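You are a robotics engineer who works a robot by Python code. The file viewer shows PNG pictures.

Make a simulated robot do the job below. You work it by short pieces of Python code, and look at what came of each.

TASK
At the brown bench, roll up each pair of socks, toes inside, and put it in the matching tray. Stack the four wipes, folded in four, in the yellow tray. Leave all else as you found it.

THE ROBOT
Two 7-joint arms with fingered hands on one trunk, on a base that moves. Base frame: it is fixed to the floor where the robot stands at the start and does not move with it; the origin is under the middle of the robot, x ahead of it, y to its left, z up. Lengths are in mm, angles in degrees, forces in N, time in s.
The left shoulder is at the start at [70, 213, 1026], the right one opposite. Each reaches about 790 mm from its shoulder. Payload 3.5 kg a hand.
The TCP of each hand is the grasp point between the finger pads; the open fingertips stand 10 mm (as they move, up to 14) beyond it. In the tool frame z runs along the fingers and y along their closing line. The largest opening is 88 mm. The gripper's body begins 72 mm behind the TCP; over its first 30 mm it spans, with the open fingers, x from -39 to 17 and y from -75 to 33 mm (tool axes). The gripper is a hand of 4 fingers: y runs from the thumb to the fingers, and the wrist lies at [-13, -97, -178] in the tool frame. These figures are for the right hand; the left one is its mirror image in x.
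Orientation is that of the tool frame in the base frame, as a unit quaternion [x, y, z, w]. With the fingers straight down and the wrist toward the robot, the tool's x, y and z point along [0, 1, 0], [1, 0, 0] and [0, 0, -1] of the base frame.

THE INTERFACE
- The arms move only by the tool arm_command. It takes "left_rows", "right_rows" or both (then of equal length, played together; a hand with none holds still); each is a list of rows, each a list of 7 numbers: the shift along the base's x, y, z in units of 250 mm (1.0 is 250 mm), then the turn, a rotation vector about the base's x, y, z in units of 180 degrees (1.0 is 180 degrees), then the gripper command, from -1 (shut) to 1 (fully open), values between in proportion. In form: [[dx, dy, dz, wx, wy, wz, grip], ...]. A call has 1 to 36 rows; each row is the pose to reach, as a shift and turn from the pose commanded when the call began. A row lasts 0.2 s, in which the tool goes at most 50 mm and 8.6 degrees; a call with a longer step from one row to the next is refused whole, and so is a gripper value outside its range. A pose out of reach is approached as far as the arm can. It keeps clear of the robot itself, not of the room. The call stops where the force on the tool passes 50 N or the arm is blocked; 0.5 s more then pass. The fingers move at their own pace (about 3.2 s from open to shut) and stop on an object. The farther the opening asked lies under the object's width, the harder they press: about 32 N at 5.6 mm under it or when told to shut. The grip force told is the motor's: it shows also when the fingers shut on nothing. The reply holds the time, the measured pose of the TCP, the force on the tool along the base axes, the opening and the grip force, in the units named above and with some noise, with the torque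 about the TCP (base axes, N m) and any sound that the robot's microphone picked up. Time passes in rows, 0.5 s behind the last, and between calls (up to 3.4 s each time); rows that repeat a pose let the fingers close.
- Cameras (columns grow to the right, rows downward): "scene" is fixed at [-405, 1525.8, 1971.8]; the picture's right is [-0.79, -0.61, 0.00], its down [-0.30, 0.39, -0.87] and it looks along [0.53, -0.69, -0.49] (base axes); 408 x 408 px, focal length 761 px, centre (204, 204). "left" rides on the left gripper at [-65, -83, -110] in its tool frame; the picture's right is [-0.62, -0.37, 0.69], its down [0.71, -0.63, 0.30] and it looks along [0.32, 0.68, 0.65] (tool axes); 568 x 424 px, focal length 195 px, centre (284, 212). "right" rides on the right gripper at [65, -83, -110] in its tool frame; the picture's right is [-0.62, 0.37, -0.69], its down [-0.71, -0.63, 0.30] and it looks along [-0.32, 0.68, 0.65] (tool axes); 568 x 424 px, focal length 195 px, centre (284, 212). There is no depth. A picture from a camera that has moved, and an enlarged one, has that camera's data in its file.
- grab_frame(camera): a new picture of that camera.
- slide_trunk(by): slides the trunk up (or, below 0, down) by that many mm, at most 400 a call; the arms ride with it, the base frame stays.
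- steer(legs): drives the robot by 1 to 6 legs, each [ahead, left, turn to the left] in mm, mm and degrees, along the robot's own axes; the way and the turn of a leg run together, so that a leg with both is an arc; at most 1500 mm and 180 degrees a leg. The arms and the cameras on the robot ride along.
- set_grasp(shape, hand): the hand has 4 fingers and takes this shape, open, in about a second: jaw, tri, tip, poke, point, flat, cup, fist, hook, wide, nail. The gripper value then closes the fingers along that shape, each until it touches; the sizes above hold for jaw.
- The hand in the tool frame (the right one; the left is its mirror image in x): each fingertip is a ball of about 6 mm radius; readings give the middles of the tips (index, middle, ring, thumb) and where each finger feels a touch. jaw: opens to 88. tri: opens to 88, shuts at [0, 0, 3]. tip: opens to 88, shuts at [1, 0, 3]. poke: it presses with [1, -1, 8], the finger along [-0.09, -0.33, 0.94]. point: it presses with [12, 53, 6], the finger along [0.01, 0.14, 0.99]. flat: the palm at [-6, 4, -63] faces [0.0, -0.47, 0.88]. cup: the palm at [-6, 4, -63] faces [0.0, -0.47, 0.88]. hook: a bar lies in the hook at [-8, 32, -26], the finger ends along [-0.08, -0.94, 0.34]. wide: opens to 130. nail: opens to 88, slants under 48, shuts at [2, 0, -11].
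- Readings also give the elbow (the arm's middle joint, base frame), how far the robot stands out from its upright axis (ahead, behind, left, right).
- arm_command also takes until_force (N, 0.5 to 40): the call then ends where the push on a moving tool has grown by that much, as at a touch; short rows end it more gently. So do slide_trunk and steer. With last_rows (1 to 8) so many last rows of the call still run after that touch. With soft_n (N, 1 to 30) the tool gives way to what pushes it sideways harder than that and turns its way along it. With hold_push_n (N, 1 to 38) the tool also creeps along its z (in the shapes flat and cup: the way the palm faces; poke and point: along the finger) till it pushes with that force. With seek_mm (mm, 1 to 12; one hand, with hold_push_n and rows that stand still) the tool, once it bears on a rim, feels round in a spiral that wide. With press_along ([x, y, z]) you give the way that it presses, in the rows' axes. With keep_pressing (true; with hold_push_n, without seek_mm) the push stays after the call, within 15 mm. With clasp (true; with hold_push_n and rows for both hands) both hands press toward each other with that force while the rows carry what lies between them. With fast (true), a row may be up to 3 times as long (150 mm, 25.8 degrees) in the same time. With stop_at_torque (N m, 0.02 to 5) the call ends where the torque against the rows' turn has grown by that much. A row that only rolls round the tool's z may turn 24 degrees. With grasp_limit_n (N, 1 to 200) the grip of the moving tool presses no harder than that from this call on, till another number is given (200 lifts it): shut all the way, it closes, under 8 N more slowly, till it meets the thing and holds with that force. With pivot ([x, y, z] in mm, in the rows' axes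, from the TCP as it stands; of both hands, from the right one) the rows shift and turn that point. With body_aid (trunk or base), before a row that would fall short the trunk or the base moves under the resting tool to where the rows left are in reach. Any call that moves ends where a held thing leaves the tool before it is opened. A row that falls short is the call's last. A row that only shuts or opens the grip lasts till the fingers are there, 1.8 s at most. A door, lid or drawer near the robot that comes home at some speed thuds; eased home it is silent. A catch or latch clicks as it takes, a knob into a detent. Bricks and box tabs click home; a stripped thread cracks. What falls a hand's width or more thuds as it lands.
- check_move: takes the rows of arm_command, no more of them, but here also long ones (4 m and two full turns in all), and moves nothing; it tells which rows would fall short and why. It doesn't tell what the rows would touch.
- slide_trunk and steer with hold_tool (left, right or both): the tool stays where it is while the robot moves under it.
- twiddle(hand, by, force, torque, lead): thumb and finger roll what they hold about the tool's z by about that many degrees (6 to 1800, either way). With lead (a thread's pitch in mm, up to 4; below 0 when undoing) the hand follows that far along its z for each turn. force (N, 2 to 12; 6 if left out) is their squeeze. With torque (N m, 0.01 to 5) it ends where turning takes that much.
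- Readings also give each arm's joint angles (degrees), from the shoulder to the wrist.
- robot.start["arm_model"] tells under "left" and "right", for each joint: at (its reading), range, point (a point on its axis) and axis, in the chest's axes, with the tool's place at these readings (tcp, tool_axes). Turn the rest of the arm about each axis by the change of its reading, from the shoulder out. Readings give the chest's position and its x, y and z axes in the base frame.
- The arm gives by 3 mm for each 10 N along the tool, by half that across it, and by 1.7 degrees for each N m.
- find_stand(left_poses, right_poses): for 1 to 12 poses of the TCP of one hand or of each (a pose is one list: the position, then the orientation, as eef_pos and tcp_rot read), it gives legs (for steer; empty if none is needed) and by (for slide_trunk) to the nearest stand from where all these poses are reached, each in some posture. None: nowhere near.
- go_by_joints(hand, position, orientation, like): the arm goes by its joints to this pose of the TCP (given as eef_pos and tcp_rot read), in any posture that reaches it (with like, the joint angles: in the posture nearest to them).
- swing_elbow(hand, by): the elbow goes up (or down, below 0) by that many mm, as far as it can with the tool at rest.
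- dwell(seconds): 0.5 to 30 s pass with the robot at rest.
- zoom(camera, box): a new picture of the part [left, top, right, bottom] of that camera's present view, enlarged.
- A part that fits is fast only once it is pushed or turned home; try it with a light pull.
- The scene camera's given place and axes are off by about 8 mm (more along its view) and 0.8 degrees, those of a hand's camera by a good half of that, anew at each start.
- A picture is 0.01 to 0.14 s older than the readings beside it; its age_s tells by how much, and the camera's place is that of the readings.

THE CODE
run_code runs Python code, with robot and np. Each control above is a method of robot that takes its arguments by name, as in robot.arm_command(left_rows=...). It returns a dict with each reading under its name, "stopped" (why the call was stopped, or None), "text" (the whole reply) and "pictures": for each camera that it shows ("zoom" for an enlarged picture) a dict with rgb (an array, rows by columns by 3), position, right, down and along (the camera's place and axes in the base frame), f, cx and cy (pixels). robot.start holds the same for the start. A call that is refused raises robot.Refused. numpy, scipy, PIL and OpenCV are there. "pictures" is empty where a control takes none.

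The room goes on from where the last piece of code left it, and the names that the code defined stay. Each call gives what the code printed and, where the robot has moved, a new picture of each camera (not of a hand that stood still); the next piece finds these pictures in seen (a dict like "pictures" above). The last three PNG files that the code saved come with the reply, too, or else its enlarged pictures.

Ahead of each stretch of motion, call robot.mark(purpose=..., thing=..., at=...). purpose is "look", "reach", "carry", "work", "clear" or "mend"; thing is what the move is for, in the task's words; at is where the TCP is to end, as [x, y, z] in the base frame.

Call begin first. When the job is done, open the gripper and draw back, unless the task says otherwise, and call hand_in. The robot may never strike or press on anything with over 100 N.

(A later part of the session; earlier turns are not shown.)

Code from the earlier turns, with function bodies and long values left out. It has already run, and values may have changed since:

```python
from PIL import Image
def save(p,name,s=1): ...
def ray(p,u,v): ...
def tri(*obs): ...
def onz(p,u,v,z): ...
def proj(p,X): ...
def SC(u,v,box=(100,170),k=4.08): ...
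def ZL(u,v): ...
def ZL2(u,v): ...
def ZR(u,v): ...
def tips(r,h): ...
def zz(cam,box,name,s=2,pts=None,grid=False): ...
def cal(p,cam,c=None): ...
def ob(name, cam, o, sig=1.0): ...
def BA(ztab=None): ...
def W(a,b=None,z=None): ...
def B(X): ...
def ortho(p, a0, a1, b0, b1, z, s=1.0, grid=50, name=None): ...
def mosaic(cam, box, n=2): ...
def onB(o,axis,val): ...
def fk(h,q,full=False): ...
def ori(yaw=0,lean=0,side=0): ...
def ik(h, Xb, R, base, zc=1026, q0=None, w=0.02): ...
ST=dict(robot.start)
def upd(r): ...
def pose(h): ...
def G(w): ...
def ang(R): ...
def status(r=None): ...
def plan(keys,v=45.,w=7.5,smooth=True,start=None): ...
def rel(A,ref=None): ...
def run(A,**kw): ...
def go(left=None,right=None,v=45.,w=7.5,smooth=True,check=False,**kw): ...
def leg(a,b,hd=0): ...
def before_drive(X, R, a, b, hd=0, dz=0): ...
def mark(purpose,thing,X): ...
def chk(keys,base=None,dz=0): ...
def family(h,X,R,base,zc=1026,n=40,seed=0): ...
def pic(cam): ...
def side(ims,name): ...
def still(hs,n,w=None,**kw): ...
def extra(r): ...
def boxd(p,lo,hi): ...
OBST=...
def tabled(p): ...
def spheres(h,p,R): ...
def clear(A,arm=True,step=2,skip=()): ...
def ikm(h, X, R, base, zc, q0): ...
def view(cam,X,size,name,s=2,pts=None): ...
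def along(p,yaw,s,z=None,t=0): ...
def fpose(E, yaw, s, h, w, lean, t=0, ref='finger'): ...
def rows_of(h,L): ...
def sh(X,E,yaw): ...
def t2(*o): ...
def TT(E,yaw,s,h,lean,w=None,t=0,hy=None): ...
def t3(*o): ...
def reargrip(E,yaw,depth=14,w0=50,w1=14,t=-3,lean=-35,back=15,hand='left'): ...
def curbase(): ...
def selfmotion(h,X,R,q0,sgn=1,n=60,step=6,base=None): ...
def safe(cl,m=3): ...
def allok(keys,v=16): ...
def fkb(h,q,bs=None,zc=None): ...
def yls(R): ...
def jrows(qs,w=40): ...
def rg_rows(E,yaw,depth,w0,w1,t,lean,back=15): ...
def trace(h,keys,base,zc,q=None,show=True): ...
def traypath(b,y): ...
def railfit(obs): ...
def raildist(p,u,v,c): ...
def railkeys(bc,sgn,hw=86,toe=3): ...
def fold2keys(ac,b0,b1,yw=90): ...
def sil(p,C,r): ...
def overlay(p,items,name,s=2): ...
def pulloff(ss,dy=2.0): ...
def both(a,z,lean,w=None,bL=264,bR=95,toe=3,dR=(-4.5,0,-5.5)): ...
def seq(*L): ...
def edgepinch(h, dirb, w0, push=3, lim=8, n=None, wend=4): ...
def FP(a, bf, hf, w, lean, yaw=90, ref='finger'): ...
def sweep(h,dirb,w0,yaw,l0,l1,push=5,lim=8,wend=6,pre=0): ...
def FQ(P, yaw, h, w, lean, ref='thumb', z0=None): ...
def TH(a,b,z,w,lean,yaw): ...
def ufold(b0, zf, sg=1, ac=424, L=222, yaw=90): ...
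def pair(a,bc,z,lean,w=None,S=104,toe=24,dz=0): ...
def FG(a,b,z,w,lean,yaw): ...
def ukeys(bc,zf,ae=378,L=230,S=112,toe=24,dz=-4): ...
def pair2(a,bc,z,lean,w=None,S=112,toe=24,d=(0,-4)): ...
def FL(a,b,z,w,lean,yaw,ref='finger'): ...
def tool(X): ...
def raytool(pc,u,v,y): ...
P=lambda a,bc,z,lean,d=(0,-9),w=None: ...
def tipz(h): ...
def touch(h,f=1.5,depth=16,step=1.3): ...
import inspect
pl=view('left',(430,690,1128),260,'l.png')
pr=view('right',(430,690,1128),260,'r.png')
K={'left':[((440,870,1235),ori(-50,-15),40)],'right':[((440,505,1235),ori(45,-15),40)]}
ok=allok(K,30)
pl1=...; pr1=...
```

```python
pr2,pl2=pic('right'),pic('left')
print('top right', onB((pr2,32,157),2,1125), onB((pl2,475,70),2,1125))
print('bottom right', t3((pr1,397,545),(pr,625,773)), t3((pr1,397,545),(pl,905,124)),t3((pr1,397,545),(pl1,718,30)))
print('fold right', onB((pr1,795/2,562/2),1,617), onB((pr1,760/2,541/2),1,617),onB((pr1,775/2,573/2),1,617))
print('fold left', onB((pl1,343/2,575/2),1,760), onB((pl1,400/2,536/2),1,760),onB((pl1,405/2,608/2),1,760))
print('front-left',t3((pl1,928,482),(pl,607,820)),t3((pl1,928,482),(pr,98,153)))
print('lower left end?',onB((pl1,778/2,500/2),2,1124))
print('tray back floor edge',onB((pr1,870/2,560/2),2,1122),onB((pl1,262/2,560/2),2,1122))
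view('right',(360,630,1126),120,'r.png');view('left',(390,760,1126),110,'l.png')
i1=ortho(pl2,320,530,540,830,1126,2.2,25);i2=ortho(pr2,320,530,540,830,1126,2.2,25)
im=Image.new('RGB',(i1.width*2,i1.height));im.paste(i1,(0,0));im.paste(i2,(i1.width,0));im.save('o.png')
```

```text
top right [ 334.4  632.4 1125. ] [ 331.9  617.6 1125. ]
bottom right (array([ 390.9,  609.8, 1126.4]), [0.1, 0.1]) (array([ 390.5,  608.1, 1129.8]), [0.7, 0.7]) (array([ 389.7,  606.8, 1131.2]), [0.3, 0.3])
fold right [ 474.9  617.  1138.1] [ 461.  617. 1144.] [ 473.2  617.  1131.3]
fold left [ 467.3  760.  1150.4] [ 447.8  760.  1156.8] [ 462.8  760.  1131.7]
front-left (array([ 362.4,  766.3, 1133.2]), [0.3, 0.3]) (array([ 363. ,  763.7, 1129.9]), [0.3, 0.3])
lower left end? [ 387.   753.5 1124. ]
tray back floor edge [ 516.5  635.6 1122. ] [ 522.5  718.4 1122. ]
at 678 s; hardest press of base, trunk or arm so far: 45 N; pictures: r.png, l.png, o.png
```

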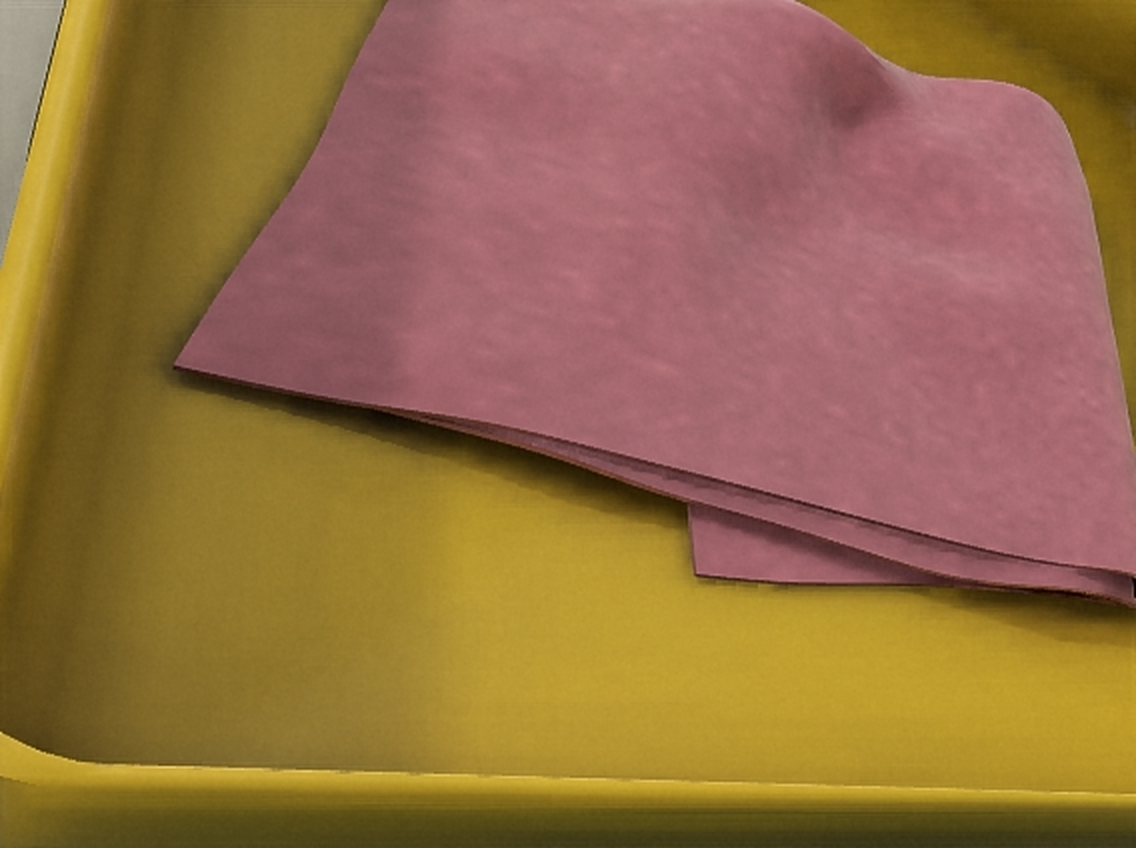

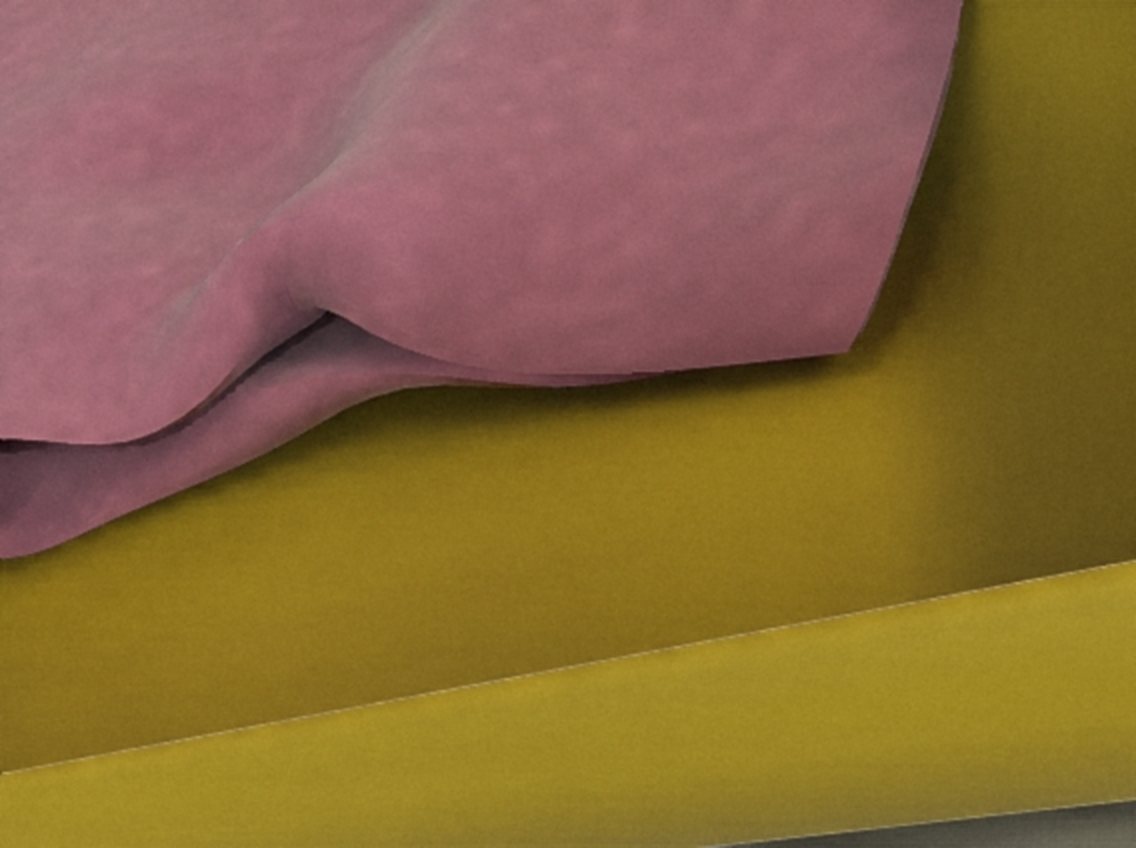

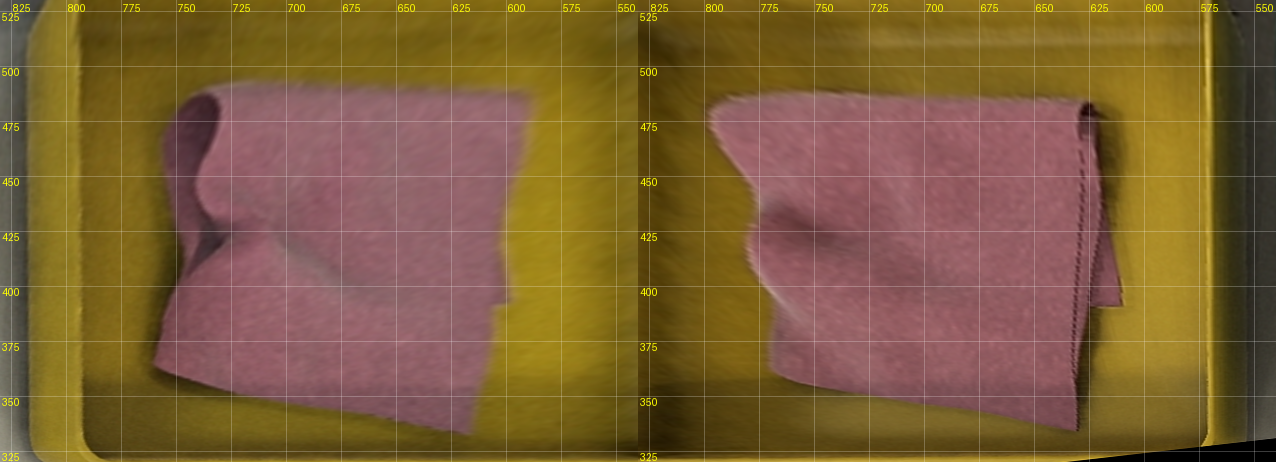

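```python
for yw in(45,55,65,75,90):
    for ln in(-3,-10):
        print(yw,ln,chk({'right':[((380,640,1190),ori(yw,ln)),((362,665,1132),ori(yw,ln)),((410,660,1185),ori(yw,ln)),((397,655,1138),ori(yw,ln))]})[:200])
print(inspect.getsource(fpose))
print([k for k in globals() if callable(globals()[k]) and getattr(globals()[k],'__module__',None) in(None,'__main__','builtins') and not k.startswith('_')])
```

```text
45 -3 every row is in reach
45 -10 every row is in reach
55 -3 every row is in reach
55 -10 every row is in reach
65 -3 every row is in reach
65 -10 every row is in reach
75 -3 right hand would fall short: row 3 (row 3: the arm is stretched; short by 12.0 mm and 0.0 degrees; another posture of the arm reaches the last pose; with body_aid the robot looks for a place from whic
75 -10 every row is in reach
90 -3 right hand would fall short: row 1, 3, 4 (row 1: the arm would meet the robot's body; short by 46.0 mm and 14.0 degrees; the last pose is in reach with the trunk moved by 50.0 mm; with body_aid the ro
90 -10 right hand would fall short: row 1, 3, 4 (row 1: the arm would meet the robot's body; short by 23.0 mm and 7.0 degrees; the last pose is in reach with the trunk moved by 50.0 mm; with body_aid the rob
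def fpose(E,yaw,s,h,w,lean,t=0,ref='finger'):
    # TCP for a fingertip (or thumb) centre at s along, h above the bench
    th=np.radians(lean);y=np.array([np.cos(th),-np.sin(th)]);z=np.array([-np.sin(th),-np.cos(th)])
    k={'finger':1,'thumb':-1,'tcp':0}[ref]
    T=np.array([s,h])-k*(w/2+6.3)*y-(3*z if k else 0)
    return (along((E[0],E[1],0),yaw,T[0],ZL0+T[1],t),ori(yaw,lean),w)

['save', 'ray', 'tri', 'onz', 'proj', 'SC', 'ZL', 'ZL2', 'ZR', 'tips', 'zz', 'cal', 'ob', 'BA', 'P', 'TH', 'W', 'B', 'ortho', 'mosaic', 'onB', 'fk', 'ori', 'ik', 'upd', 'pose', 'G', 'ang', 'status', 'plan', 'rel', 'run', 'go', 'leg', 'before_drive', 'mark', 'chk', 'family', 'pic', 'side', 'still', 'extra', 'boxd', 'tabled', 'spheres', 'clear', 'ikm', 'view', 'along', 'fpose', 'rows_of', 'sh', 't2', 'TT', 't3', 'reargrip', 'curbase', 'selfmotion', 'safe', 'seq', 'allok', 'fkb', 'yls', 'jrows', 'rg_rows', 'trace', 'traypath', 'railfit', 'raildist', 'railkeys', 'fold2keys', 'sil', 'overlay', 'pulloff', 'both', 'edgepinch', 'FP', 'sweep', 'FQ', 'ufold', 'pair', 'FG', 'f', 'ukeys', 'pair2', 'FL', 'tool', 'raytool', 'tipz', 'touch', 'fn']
at 678 s; hardest press of base, trunk or arm so far: 45 N; pictures: scene
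```

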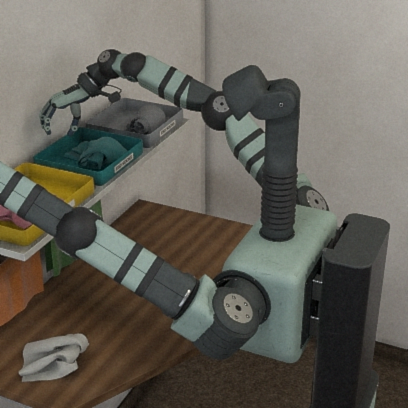

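```python
K={'right':[((390,610,1215),ori(60,-8),37),((361,666,1160),ori(70,-3),36),((359,668,1141),ori(70,-3),36)]}
if allok(K,30):
    mark('mend','pink wipe',(359,668,1132))
    r=go(**K,v=[40,30,14],w=7)
    print(ST['right_contact_force'])
    touch('right',3.0,14,1.2)
    status();print(tipz('right').round(1)); print(r['text'][-600:])
    view('left',(370,670,1130),200,'l.png');view('right',(365,668,1130),170,'r.png')
```

```text
[0.3, 1.2, 0.9]
STOP: stopped in row 8 (right hand): the force on the tool changed by as much as was asked; the commanded pose now lies on the row's line, as far along as the tool got
right [ 357.8  667.  1136.4] [0.7, 1.1, 2.3] [1134.6 1134.3 1137.3 1132.9]
left [ 441.4  870.9 1236. ] yaw/lean/side [-50.  -15.   -0.1] w 39.2 gf 0.2 F [-0.1, -0.8, -0.2] q [124, 12, 44, 16, 30, -76, -78] elbow [  93.6  932.7 1278.9]
right [ 357.8  667.  1136.4] yaw/lean/side [70.  -3.2 -0. ] w 36.4 gf 0.1 F [0.7, 1.1, 2.3] q [132, 12, 52, 64, 23, -53, -70] elbow [  72.6  422.6 1314.9]
t 682.6 base [-231.8  674.1] 0.2 chest z 1130.8 stopped stopped in row 8 (right hand): the force on the tool changed by as much as was asked; the commanded pose now lies on the row's line, as far along as the tool got
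[[ 361.5  691.2 1134.6]
 [ 375.9  686.8 1134.3]
 [ 388.2  683.  1137.3]
 [ 349.1  643.3 1132.9]]
ight_shape: jaw
right_fingertips: [[4.8, 23.9, 3.1], [-10.2, 24.6, 3.5], [-23.1, 25.5, 0.5], [0.5, -24.8, 2.9]]
right_joint angles: [132.4, 12.0, 51.8, 62.8, 23.7, -53.3, -70.1]
right_elbow: [566.9, 267.8, 1316.0]
right joints allow a turn about the tool's z of: [90.0, -30.0]
trunk travel left (down, up): [-694.0, 146.0]
robot x, y, heading: [213.9, 440.6, 13.5]
stands out: [720.0, 260.0, 370.0, 330.0]
chest position: [221.4, 443.9, 1130.9]
chest axes: [[0.9719, 0.2355, -0.0041], [-0.2355, 0.9719, -0.0004], [0.0039, 0.0014, 1.0]]
hardest press of base, trunk or arm so far: 45 N
stops so far: 1
at 683 s; hardest press of base, trunk or arm so far: 45 N; pictures: scene, right, l.png, r.png
```

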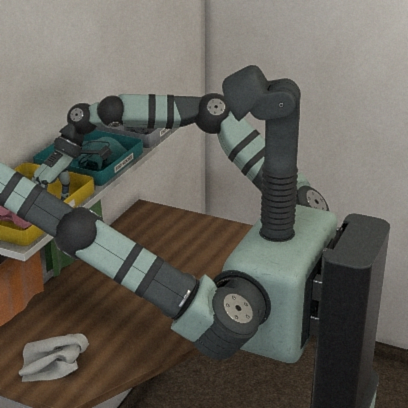

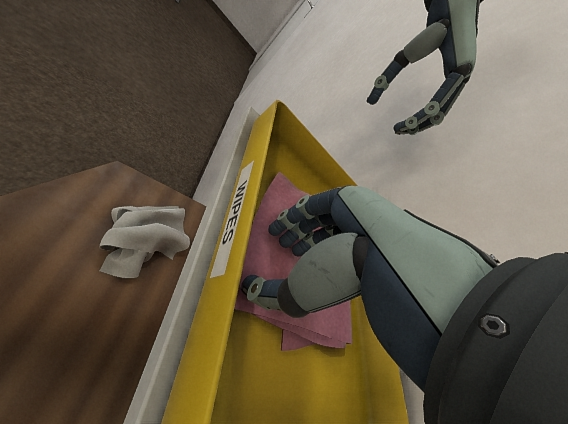

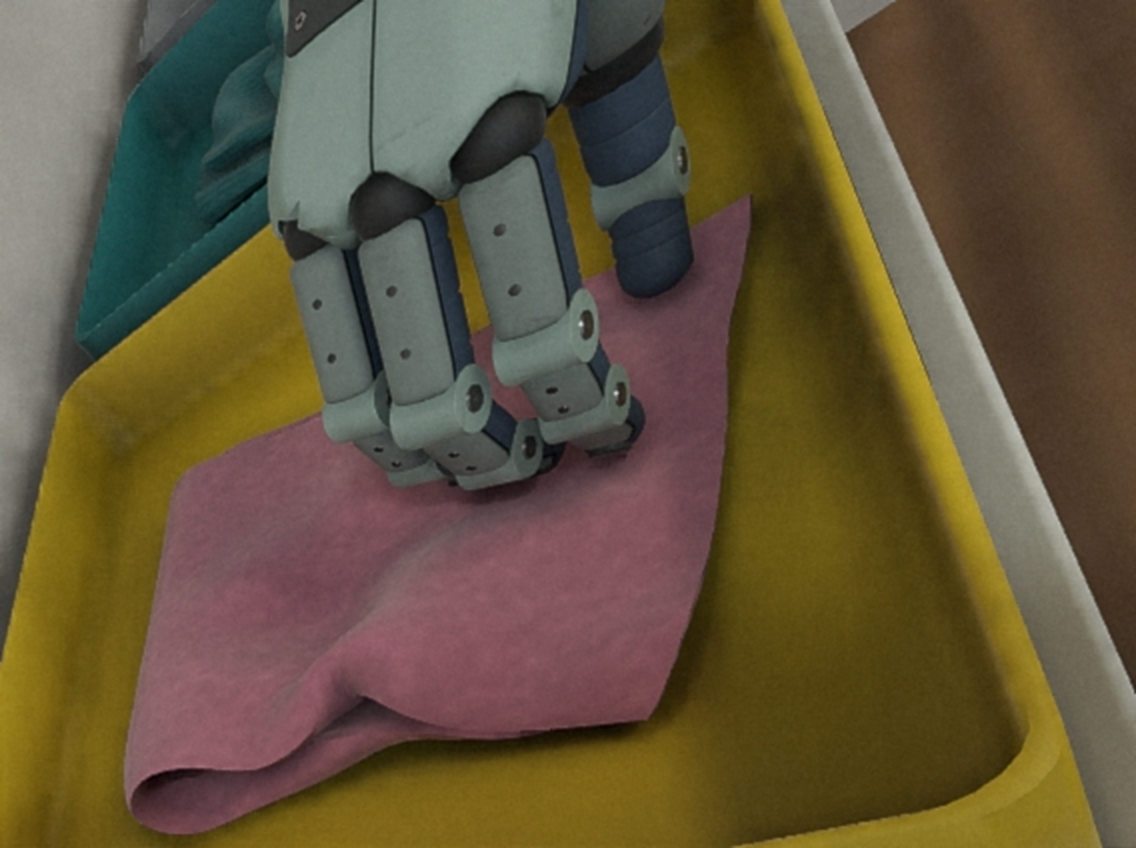

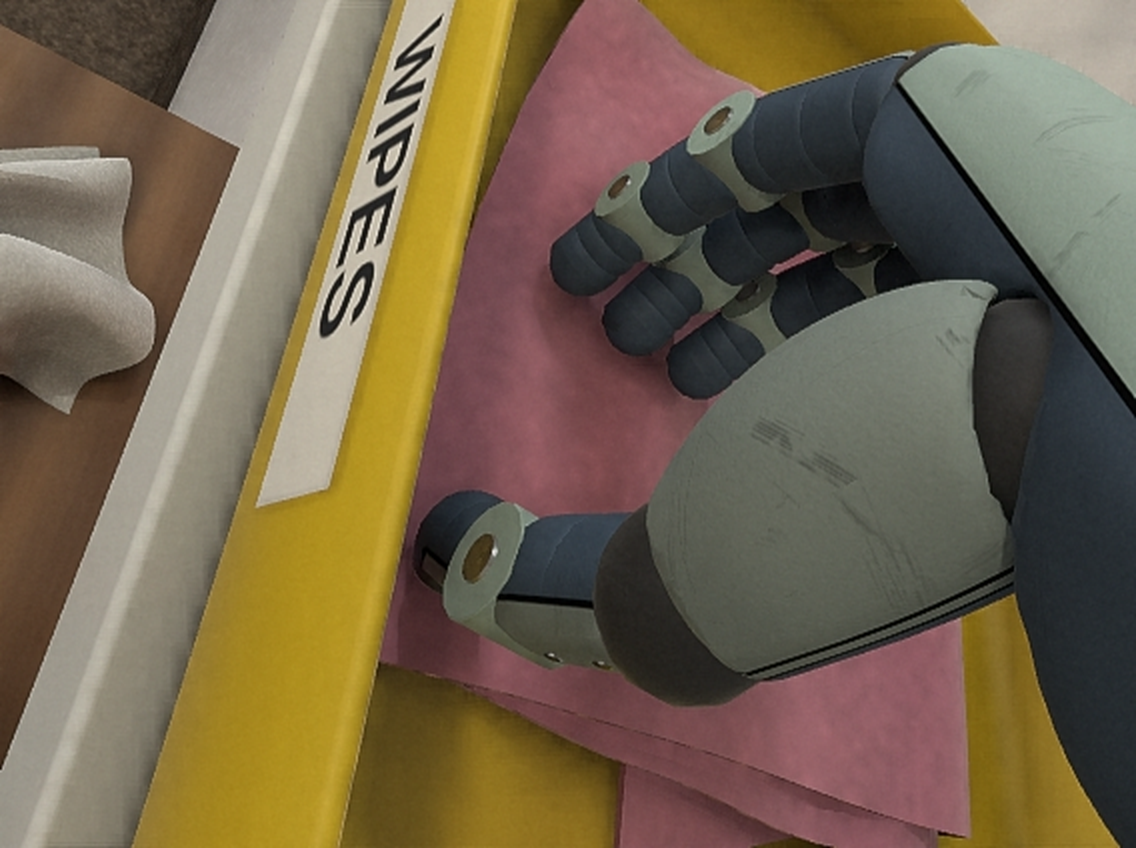

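```python
r=go(right=[((357.5,667,1135.3),ori(70,-3,-10),None)],v=10,w=5)
print(ST['right_contact_force'],tipz('right').round(1))
r=still(['right'],3,hold_push_n=4)
print(ST['right_contact_force'],tipz('right').round(1))
r=still(['right'],2,0,hold_push_n=4,grasp_limit_n=7)
status();print(tipz('right').round(1))
view('left',(370,670,1130),200,'l.png');view('right',(365,668,1130),170,'r.png')
```

```text
[0.2, 1.2, 2.6] [[ 361.4  691.8 1133. ]
 [ 375.5  687.3 1135.3]
 [ 387.2  683.7 1140.5]
 [ 348.7  643.9 1132.5]]
[0.2, 1.3, 4.7] [[ 361.2  692.4 1133.4]
 [ 375.3  687.8 1135.6]
 [ 387.   684.3 1140.8]
 [ 348.9  644.5 1132.4]]
left [ 440.9  871.2 1236.3] yaw/lean/side [-50.  -15.   -0.1] w 39.2 gf 0.1 F [-0.1, -0.7, -0.3] q [124, 12, 44, 16, 29, -76, -78] elbow [  93.6  932.7 1278.9]
right [ 357.4  668.1 1135.9] yaw/lean/side [ 70.   -2.8 -10. ] w 0.0 gf 7.2 F [0.4, 1.9, 4.5] q [137, 14, 50, 73, 23, -41, -72] elbow [  56.8  416.3 1331.8]
t 686.5 base [-231.8  674.1] 0.2 chest z 1130.9 stopped None
[[ 354.6  671.2 1132.7]
 [ 367.2  664.2 1133.9]
 [ 378.6  657.7 1140.1]
 [ 355.8  658.7 1131.5]]
at 687 s; hardest press of base, trunk or arm so far: 45 N; pictures: scene, right, l.png, r.png
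```

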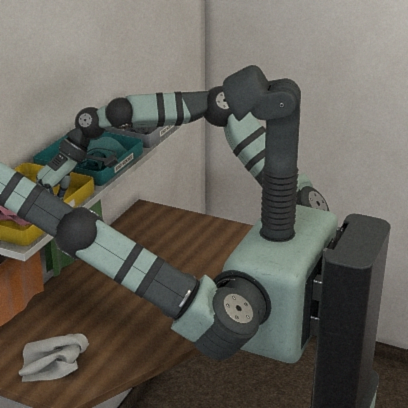

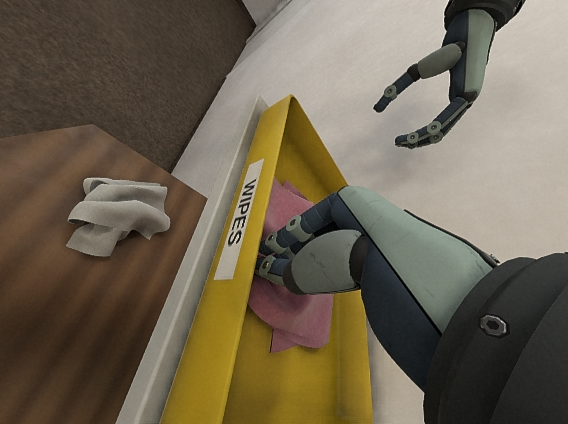

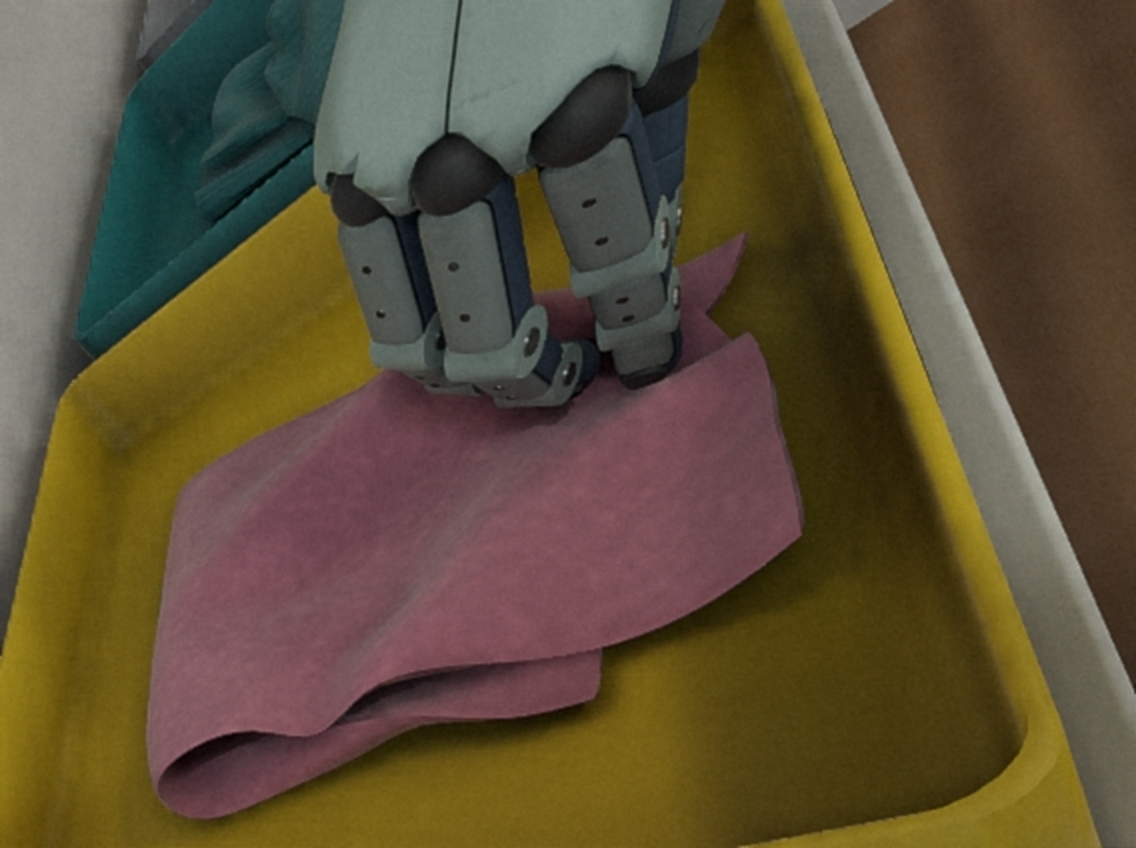

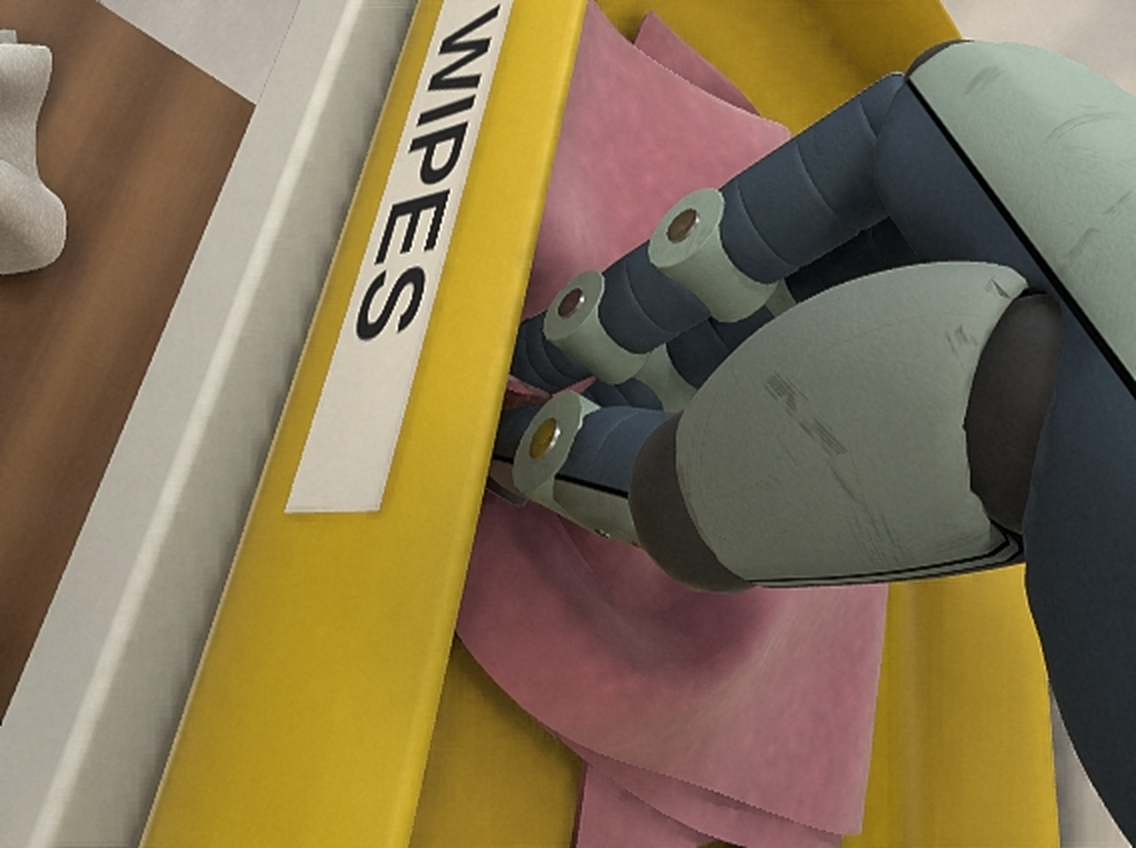

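```python
mark('mend','pink wipe',(405,676,1172))
r=go(right=[((360,669,1150),None,None),((380,672,1170),ori(68,-3,-5),None),((405,676,1174),ori(66,-3,0),None)],v=12,w=5)
status();print(tipz('right').round(1))
pa=view('left',(410,690,1140),240,'l.png');pb=view('right',(410,670,1140),230,'r.png')
```

```text
left [ 441.5  871.4 1236.5] yaw/lean/side [-50.  -15.   -0.1] w 39.2 gf 0.1 F [0.1, -1.1, -0.6] q [124, 12, 44, 16, 30, -76, -78] elbow [  93.6  932.7 1278.9]
right [ 405.4  675.8 1171.9] yaw/lean/side [66.  -3.  -0.3] w 0.0 gf 6.5 F [0.2, 1.2, 0.6] q [126, -2, 45, 32, 20, -69, -66] elbow [  94.1  491.7 1285.9]
t 689.0 base [-231.8  674.1] 0.2 chest z 1131.1 stopped None
[[ 402.4  679.2 1169.4]
 [ 414.5  671.5 1168.1]
 [ 426.3  663.9 1172.1]
 [ 402.6  666.8 1167.2]]
at 689 s; hardest press of base, trunk or arm so far: 45 N; pictures: scene, right, l.png, r.png
```

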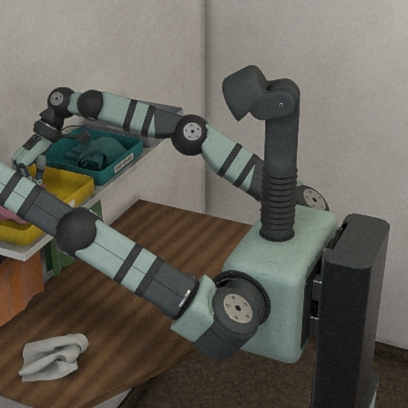

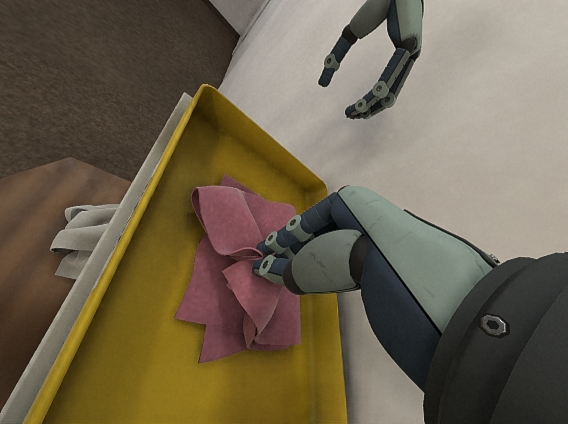

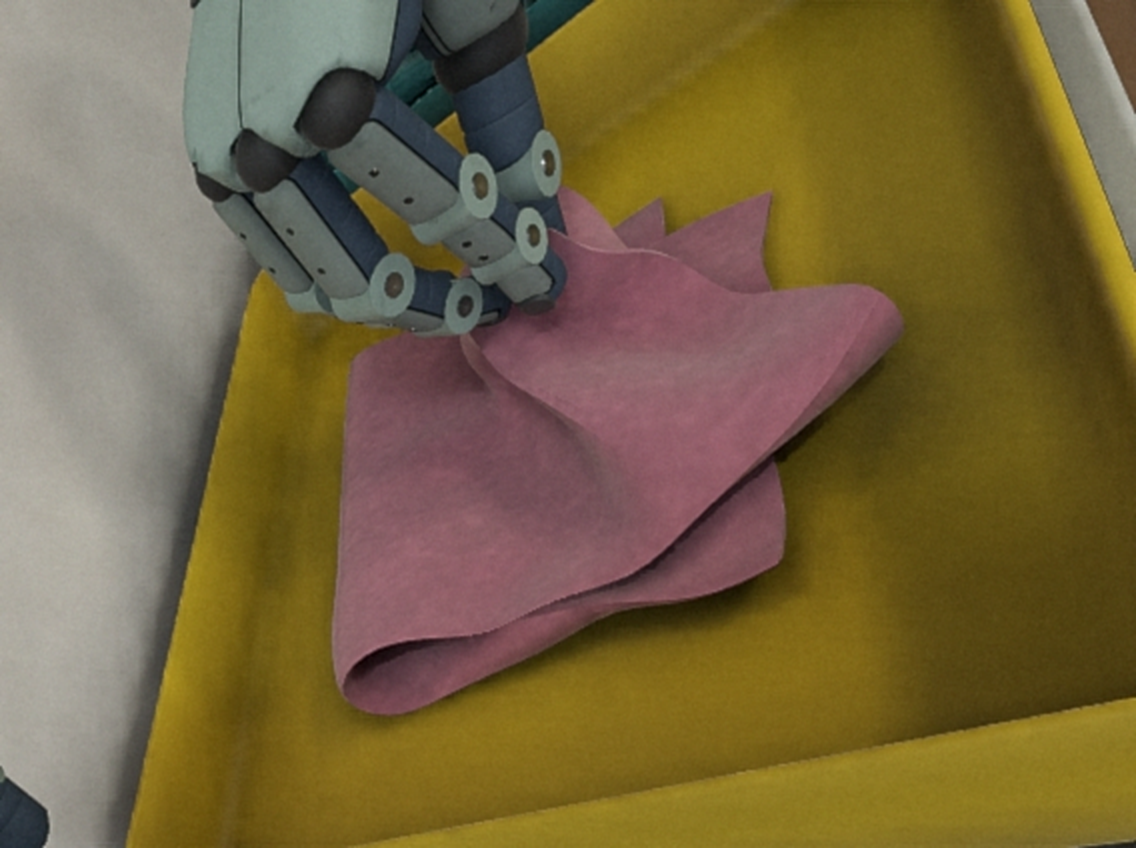

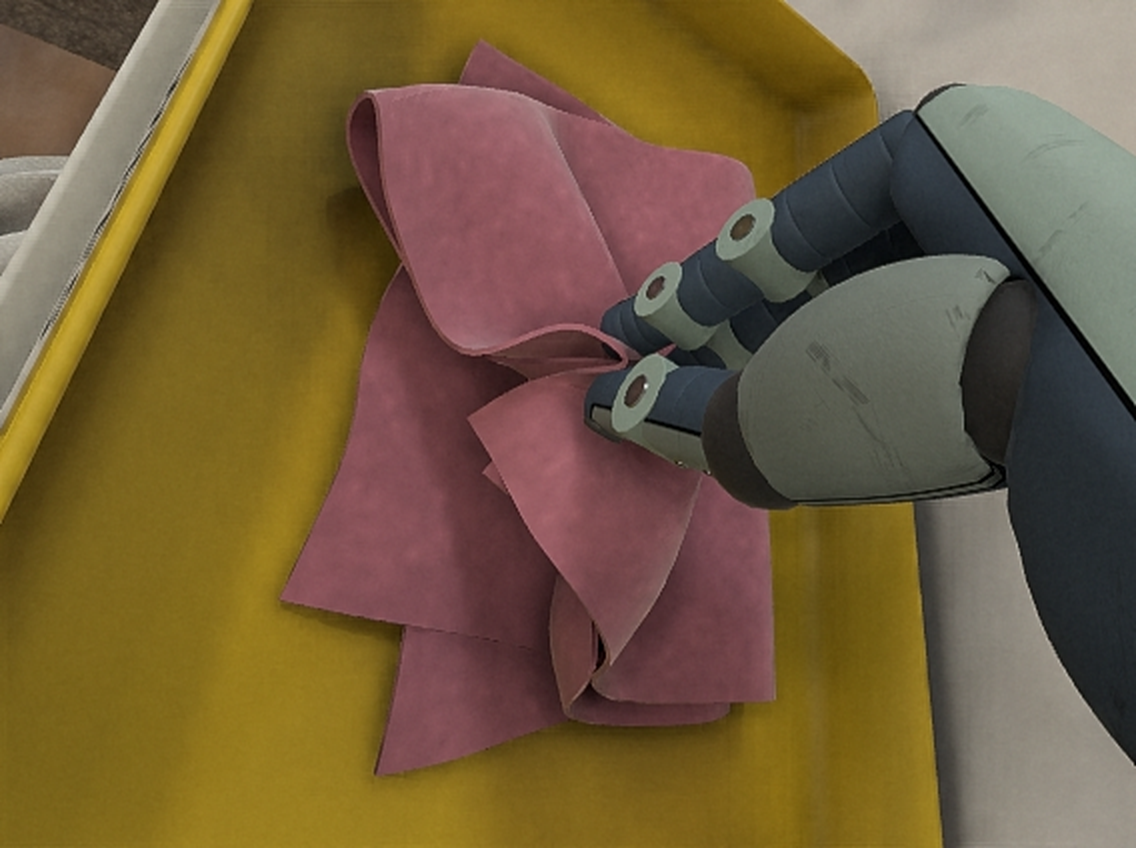

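```python
print('2nd corner',t3((pb,282,600),(pa,771,192)))
print('bottom corner',t3((pb,375,775),(pa,662,198)))
print('lower left',t3((pb,482,40),(pa,783,560)))
print('top left',t3((pb,358,100),(pa,900,320)))
print('fold',onB((pb,775/2,700/2),2,1138),onB((pa,343/2,680/2),1,760))
print(OBST)
for sd,yw in((-20,60),(-25,55),(-15,60)):
    K={'right':[((425,680,1212),ori(63,-5,sd/2),None),((465,682,1236),ori(yw,-8,sd),None),((492,682,1228),ori(yw,-8,sd),None),((480,682,1212),ori(yw,-8,sd),None)]}
    print(sd,yw,allok(K,20),clear(plan(K,20)))
```

```text
2nd corner (array([ 364.5,  633.9, 1134.4]), [0.7, 0.7])
bottom corner (array([ 387.3,  610.6, 1134.4]), [1.3, 1.3])
lower left (array([ 370.2,  754. , 1138.3]), [0.3, 0.3])
top left (array([ 345.6,  715.4, 1149.7]), [0.3, 0.3])
fold [ 480.9  620.9 1138. ] [ 459.8  760.  1152.9]
{'shelf': ((317, 56, 1100), (530, 835, 1119)), 'trays': ((323, 73, 1119), (530, 820, 1163)), 'wall': ((530, -2000, 0), (600, 3000, 3000)), 'rail': ((457, 10, 974), (475, 900, 992)), 'brk1': ((440, 160, 1015), (530, 182, 1100)), 'brk2': ((440, 705, 1015), (530, 735, 1100)), 'sidewall': ((-3000, -600, 0), (600, -490, 3000))}
NOT OK right hand would fall short: row 5, 6, 7, 8 (row 5: the arm is stretched; short by 9.0 mm and 2.0 degrees; the last pose is in reach with the trunk moved by 50.0 mm; with body_aid the robot looks for a place from which the rows are in reach) {'right': {'IKerr': (13.9, 5), 'wall': (20, 'knuckle', 6)}}
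-20 60 False {'right': {'IKerr': (13.9, 5), 'wall': (20, 'knuckle', 6)}}
NOT OK right hand would fall short: row 7 (row 7: the arm is stretched; short by 16.0 mm and 0.0 degrees; another posture of the arm reaches the last pose; with body_aid the robot looks for a place from which the rows are in reach) {'right': {'IKerr': (5.2, 5), 'wall': (23, 'knuckle', 6)}}
-25 55 False {'right': {'IKerr': (5.2, 5), 'wall': (23, 'knuckle', 6)}}
NOT OK right hand would fall short: row 4, 5, 6, 7, 8 (row 4: the arm is stretched; short by 15.0 mm and 3.0 degrees; the last pose is in reach with the trunk moved by 50.0 mm; with body_aid the robot looks for a place from which the rows are in reach) {'right': {'IKerr': (21.1, 5), 'wall': (15, 'knuckle', 6)}}
-15 60 False {'right': {'IKerr': (21.1, 5), 'wall': (15, 'knuckle', 6)}}
at 689 s; hardest press of base, trunk or arm so far: 45 N; pictures: scene
```

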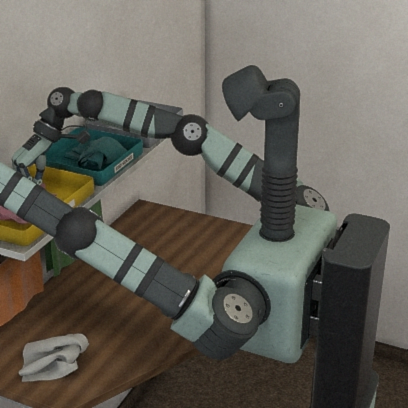

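```python
bs=curbase();print(bs)
for dz in(40,60):
  for sd,yw,ln in((-10,60,-8),(-15,60,-8),(-10,55,-12),(-15,50,-15)):
    K={'right':[((435,680,1225),ori(63,-5,sd/2),None),((465,682,1238),ori(yw,ln,sd),None),((490,682,1230),ori(yw,ln,sd),None),((480,682,1212),ori(yw,ln,sd),None),((395,682,1142),ori(66,-3,0),None)]}
    print(dz,sd,yw,ln,chk(K,base=bs,dz=dz)[:150],clear(plan(K,20),arm=False))
```

```text
((np.float64(-231.8), np.float64(674.1), 0.1999999999999993), 1131.1)
Traceback (most recent call last):
  File "code258", line 5, in <module>
    print(dz,sd,yw,ln,chk(K,base=bs,dz=dz)[:150],clear(plan(K,20),arm=False))
                      ~~~^^^^^^^^^^^^^^^^^
  File "code11", line 6, in chk
    X,R=(k[0],k[1]) if base is None else before_drive(k[0],k[1],*base,dz=dz)
                                         ~~~~~~~~~~~~^^^^^^^^^^^^^^^^^^^^^^^
  File "code10", line 64, in before_drive
    return B(Rz.apply(W(X)-W(a,b,0))+[x,y,-dz]),Rz*R
                           ~^^^^^^^
  File "code7", line 4, in W
    v=np.array(a,float) if b is None else np.array([a,b,z],float)
                                          ~~~~~~~~^^^^^^^^^^^^^^^
ValueError: setting an array element with a sequence. The requested array has an inhomogeneous shape after 1 dimensions. The detected shape was (3,) + inhomogeneous part.
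at 689 s; hardest press of base, trunk or arm so far: 45 N; pictures: none, as the robot has not moved
```

```python
bs=curbase()[0]
for dz in(40,60):
  for sd,yw,ln in((-10,60,-8),(-15,60,-8),(-10,55,-12),(-15,50,-15)):
    K={'right':[((435,680,1225),ori(63,-5,sd/2),None),((465,682,1238),ori(yw,ln,sd),None),((490,682,1230),ori(yw,ln,sd),None),((480,682,1212),ori(yw,ln,sd),None),((395,682,1142),ori(66,-3,0),None)]}
    print(dz,sd,yw,ln,chk(K,base=bs,dz=dz)[:150],clear(plan(K,20),arm=False))
```

```text
40 -10 60 -8 right hand would fall short: row 2, 3, 4 (row 2: the arm is stretched; short by 31.0 mm and 6.0 degrees; another posture of the arm reaches the last p {'right': {'wall': (14, 'knuckle', 5), 'trays': (18, 'knuckle', 12)}}
40 -15 60 -8 right hand would fall short: row 3, 4 (row 3: the arm is stretched; short by 25.0 mm and 0.0 degrees; another posture of the arm reaches the last pose {'right': {'wall': (19, 'knuckle', 5), 'trays': (18, 'knuckle', 12)}}
40 -10 55 -12 right hand would fall short: row 3 (row 3: the arm is stretched; short by 17.0 mm and 0.0 degrees; another posture of the arm reaches the last pose; w {'right': {'wall': (17, 'knuckle', 5), 'trays': (18, 'knuckle', 12)}}
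40 -15 50 -15 every row is in reach {'right': {'wall': (22, 'knuckle', 6), 'trays': (18, 'knuckle', 13)}}
60 -10 60 -8 right hand would fall short: row 2, 3, 4 (row 2: the arm is stretched; short by 7.0 mm and 1.0 degrees; another posture of the arm reaches the last po {'right': {'wall': (14, 'knuckle', 5), 'trays': (18, 'knuckle', 12)}}
60 -15 60 -8 right hand would fall short: row 3 (row 3: the arm is stretched; short by 16.0 mm and 0.0 degrees; another posture of the arm reaches the last pose; w {'right': {'wall': (19, 'knuckle', 5), 'trays': (18, 'knuckle', 12)}}
60 -10 55 -12 right hand would fall short: row 3 (row 3: the arm is stretched; short by 8.0 mm and 0.0 degrees; another posture of the arm reaches the last pose; wi {'right': {'wall': (17, 'knuckle', 5), 'trays': (18, 'knuckle', 12)}}
60 -15 50 -15 every row is in reach {'right': {'wall': (22, 'knuckle', 6), 'trays': (18, 'knuckle', 13)}}
at 689 s; hardest press of base, trunk or arm so far: 45 N; pictures: scene
```

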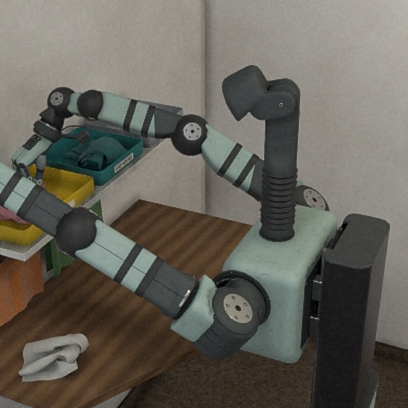

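```python
mark('mend','pink wipe',(468,682,1238))
upd(robot.slide_trunk(by=40))
K={'right':[((438,680,1228),ori(57,-9,-8),None),((468,682,1238),ori(50,-15,-15),None)],
   'left':[((420,865,1250),ori(-50,-15),None),((400,860,1225),ori(-50,-15),None)]}
if allok(K,15): go(**K,v=15,w=6)
status();print(tipz('right').round(1))
pa=view('left',(430,690,1165),260,'l.png');pb=view('right',(430,680,1160),260,'r.png')
```

```text
left [ 397.6  860.3 1225.2] yaw/lean/side [-50.1 -15.    0.1] w 39.2 gf 0.0 F [0.0, -0.9, -0.3] q [121, 32, 88, 51, 68, -33, -104] elbow [  65.8 1023.5 1309. ]
right [ 465.9  683.  1239.9] yaw/lean/side [ 49.9 -15.2 -14.9] w 0.0 gf 6.4 F [0.6, 2.4, 0.4] q [130, 1, 50, 44, 26, -35, -64] elbow [  82.   483.3 1346.9]
t 692.9 base [-231.8  674.1] 0.2 chest z 1171.3 stopped None
[[ 465.1  687.3 1236.9]
 [ 474.   676.1 1238.7]
 [ 481.1  665.2 1245.4]
 [ 462.2  675.4 1233.7]]
at 693 s; hardest press of base, trunk or arm so far: 45 N; pictures: scene, right, left, l.png, r.png
```

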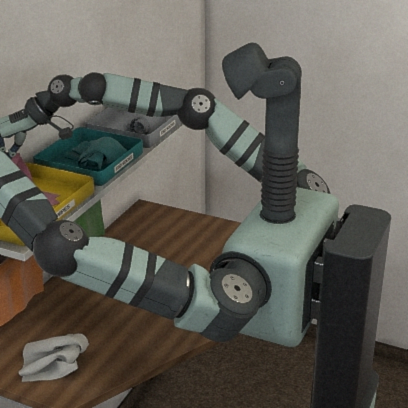

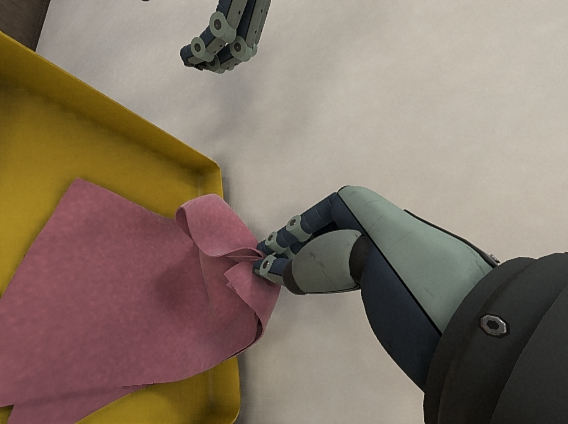

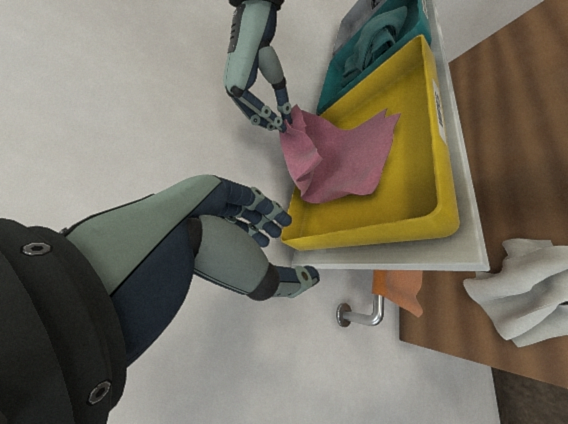

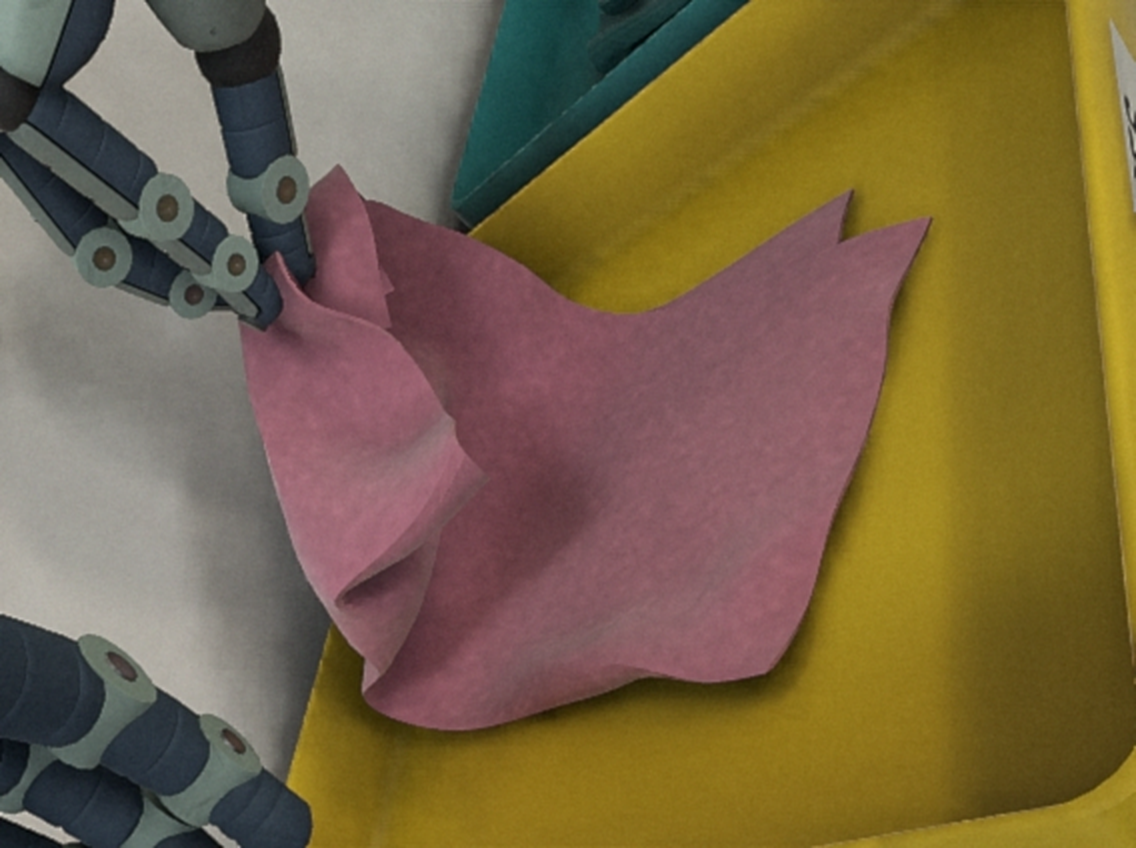

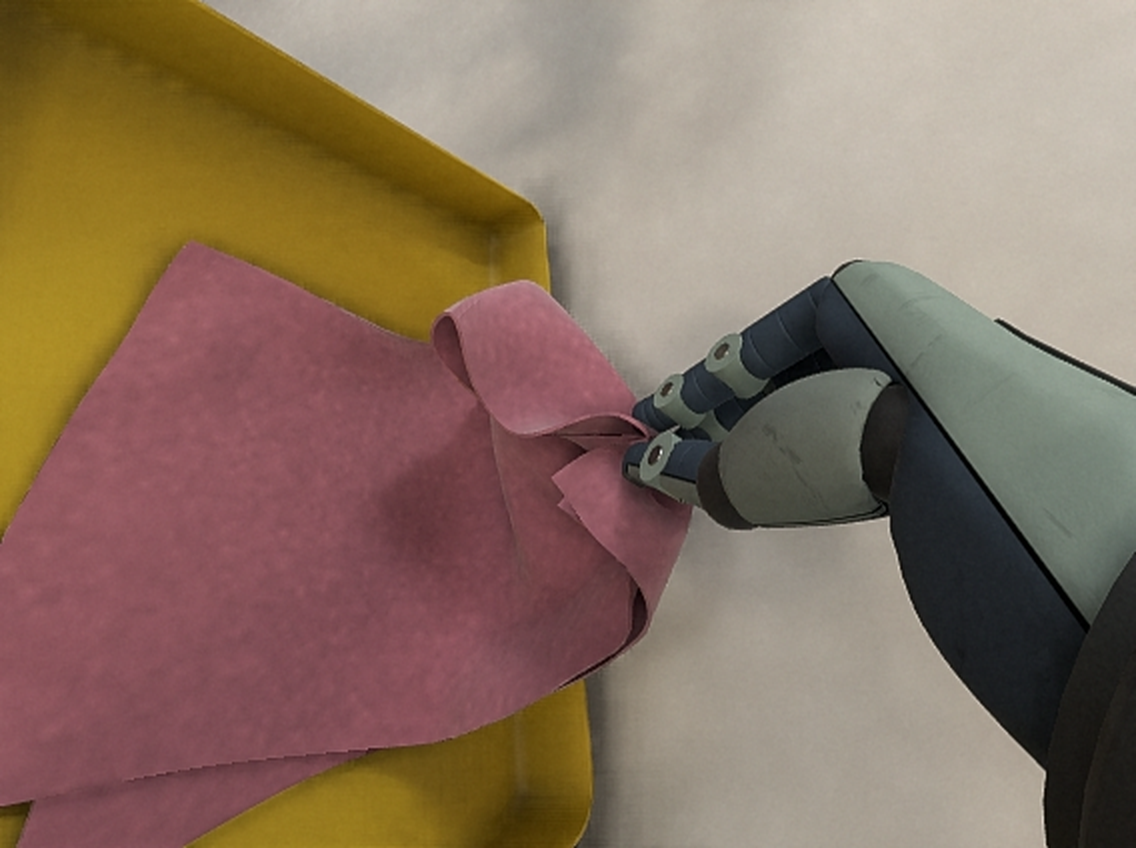

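```python
pr3=pic('right')
print('2nd corner',onB((pa,932/2,217/2),2,1132))
print('bottom corner',onB((pa,852/2,190/2),2,1130))
print('lower left',t3((pb,192,242),(pa,770,672)))
print('top left',t3((pb,440,325),(pa,487,478)))
print('top right',t3((pb,552,478),(pa,388,328)))
for u,v in[(640,678),(470,729),(400,718),(363,693)]: print('ridge',onB((pa,u/2,v/2),1,757))
i1=ortho(pic('left'),320,530,540,830,1130,2.2,25);i2=ortho(pr3,320,530,540,830,1130,2.2,25)
im=Image.new('RGB',(i1.width*2,i1.height));im.paste(i1,(0,0));im.paste(i2,(i1.width,0));im.save('o.png')
```

```text
2nd corner [ 360.3  638.3 1132. ]
bottom corner [ 380.7  606.4 1130. ]
lower left (array([ 391.9,  758.5, 1135.1]), [0.9, 0.9])
top left (array([ 429.2,  725.5, 1189.3]), [0.9, 0.9])
top right (array([ 452.8,  677.5, 1209. ]), [1.1, 1.1])
ridge [ 416.   757.  1144.1]
ridge [ 465.4  757.  1145.7]
ridge [ 478.4  757.  1158.3]
ridge [ 478.5  757.  1171.6]
at 693 s; hardest press of base, trunk or arm so far: 45 N; pictures: o.png
```

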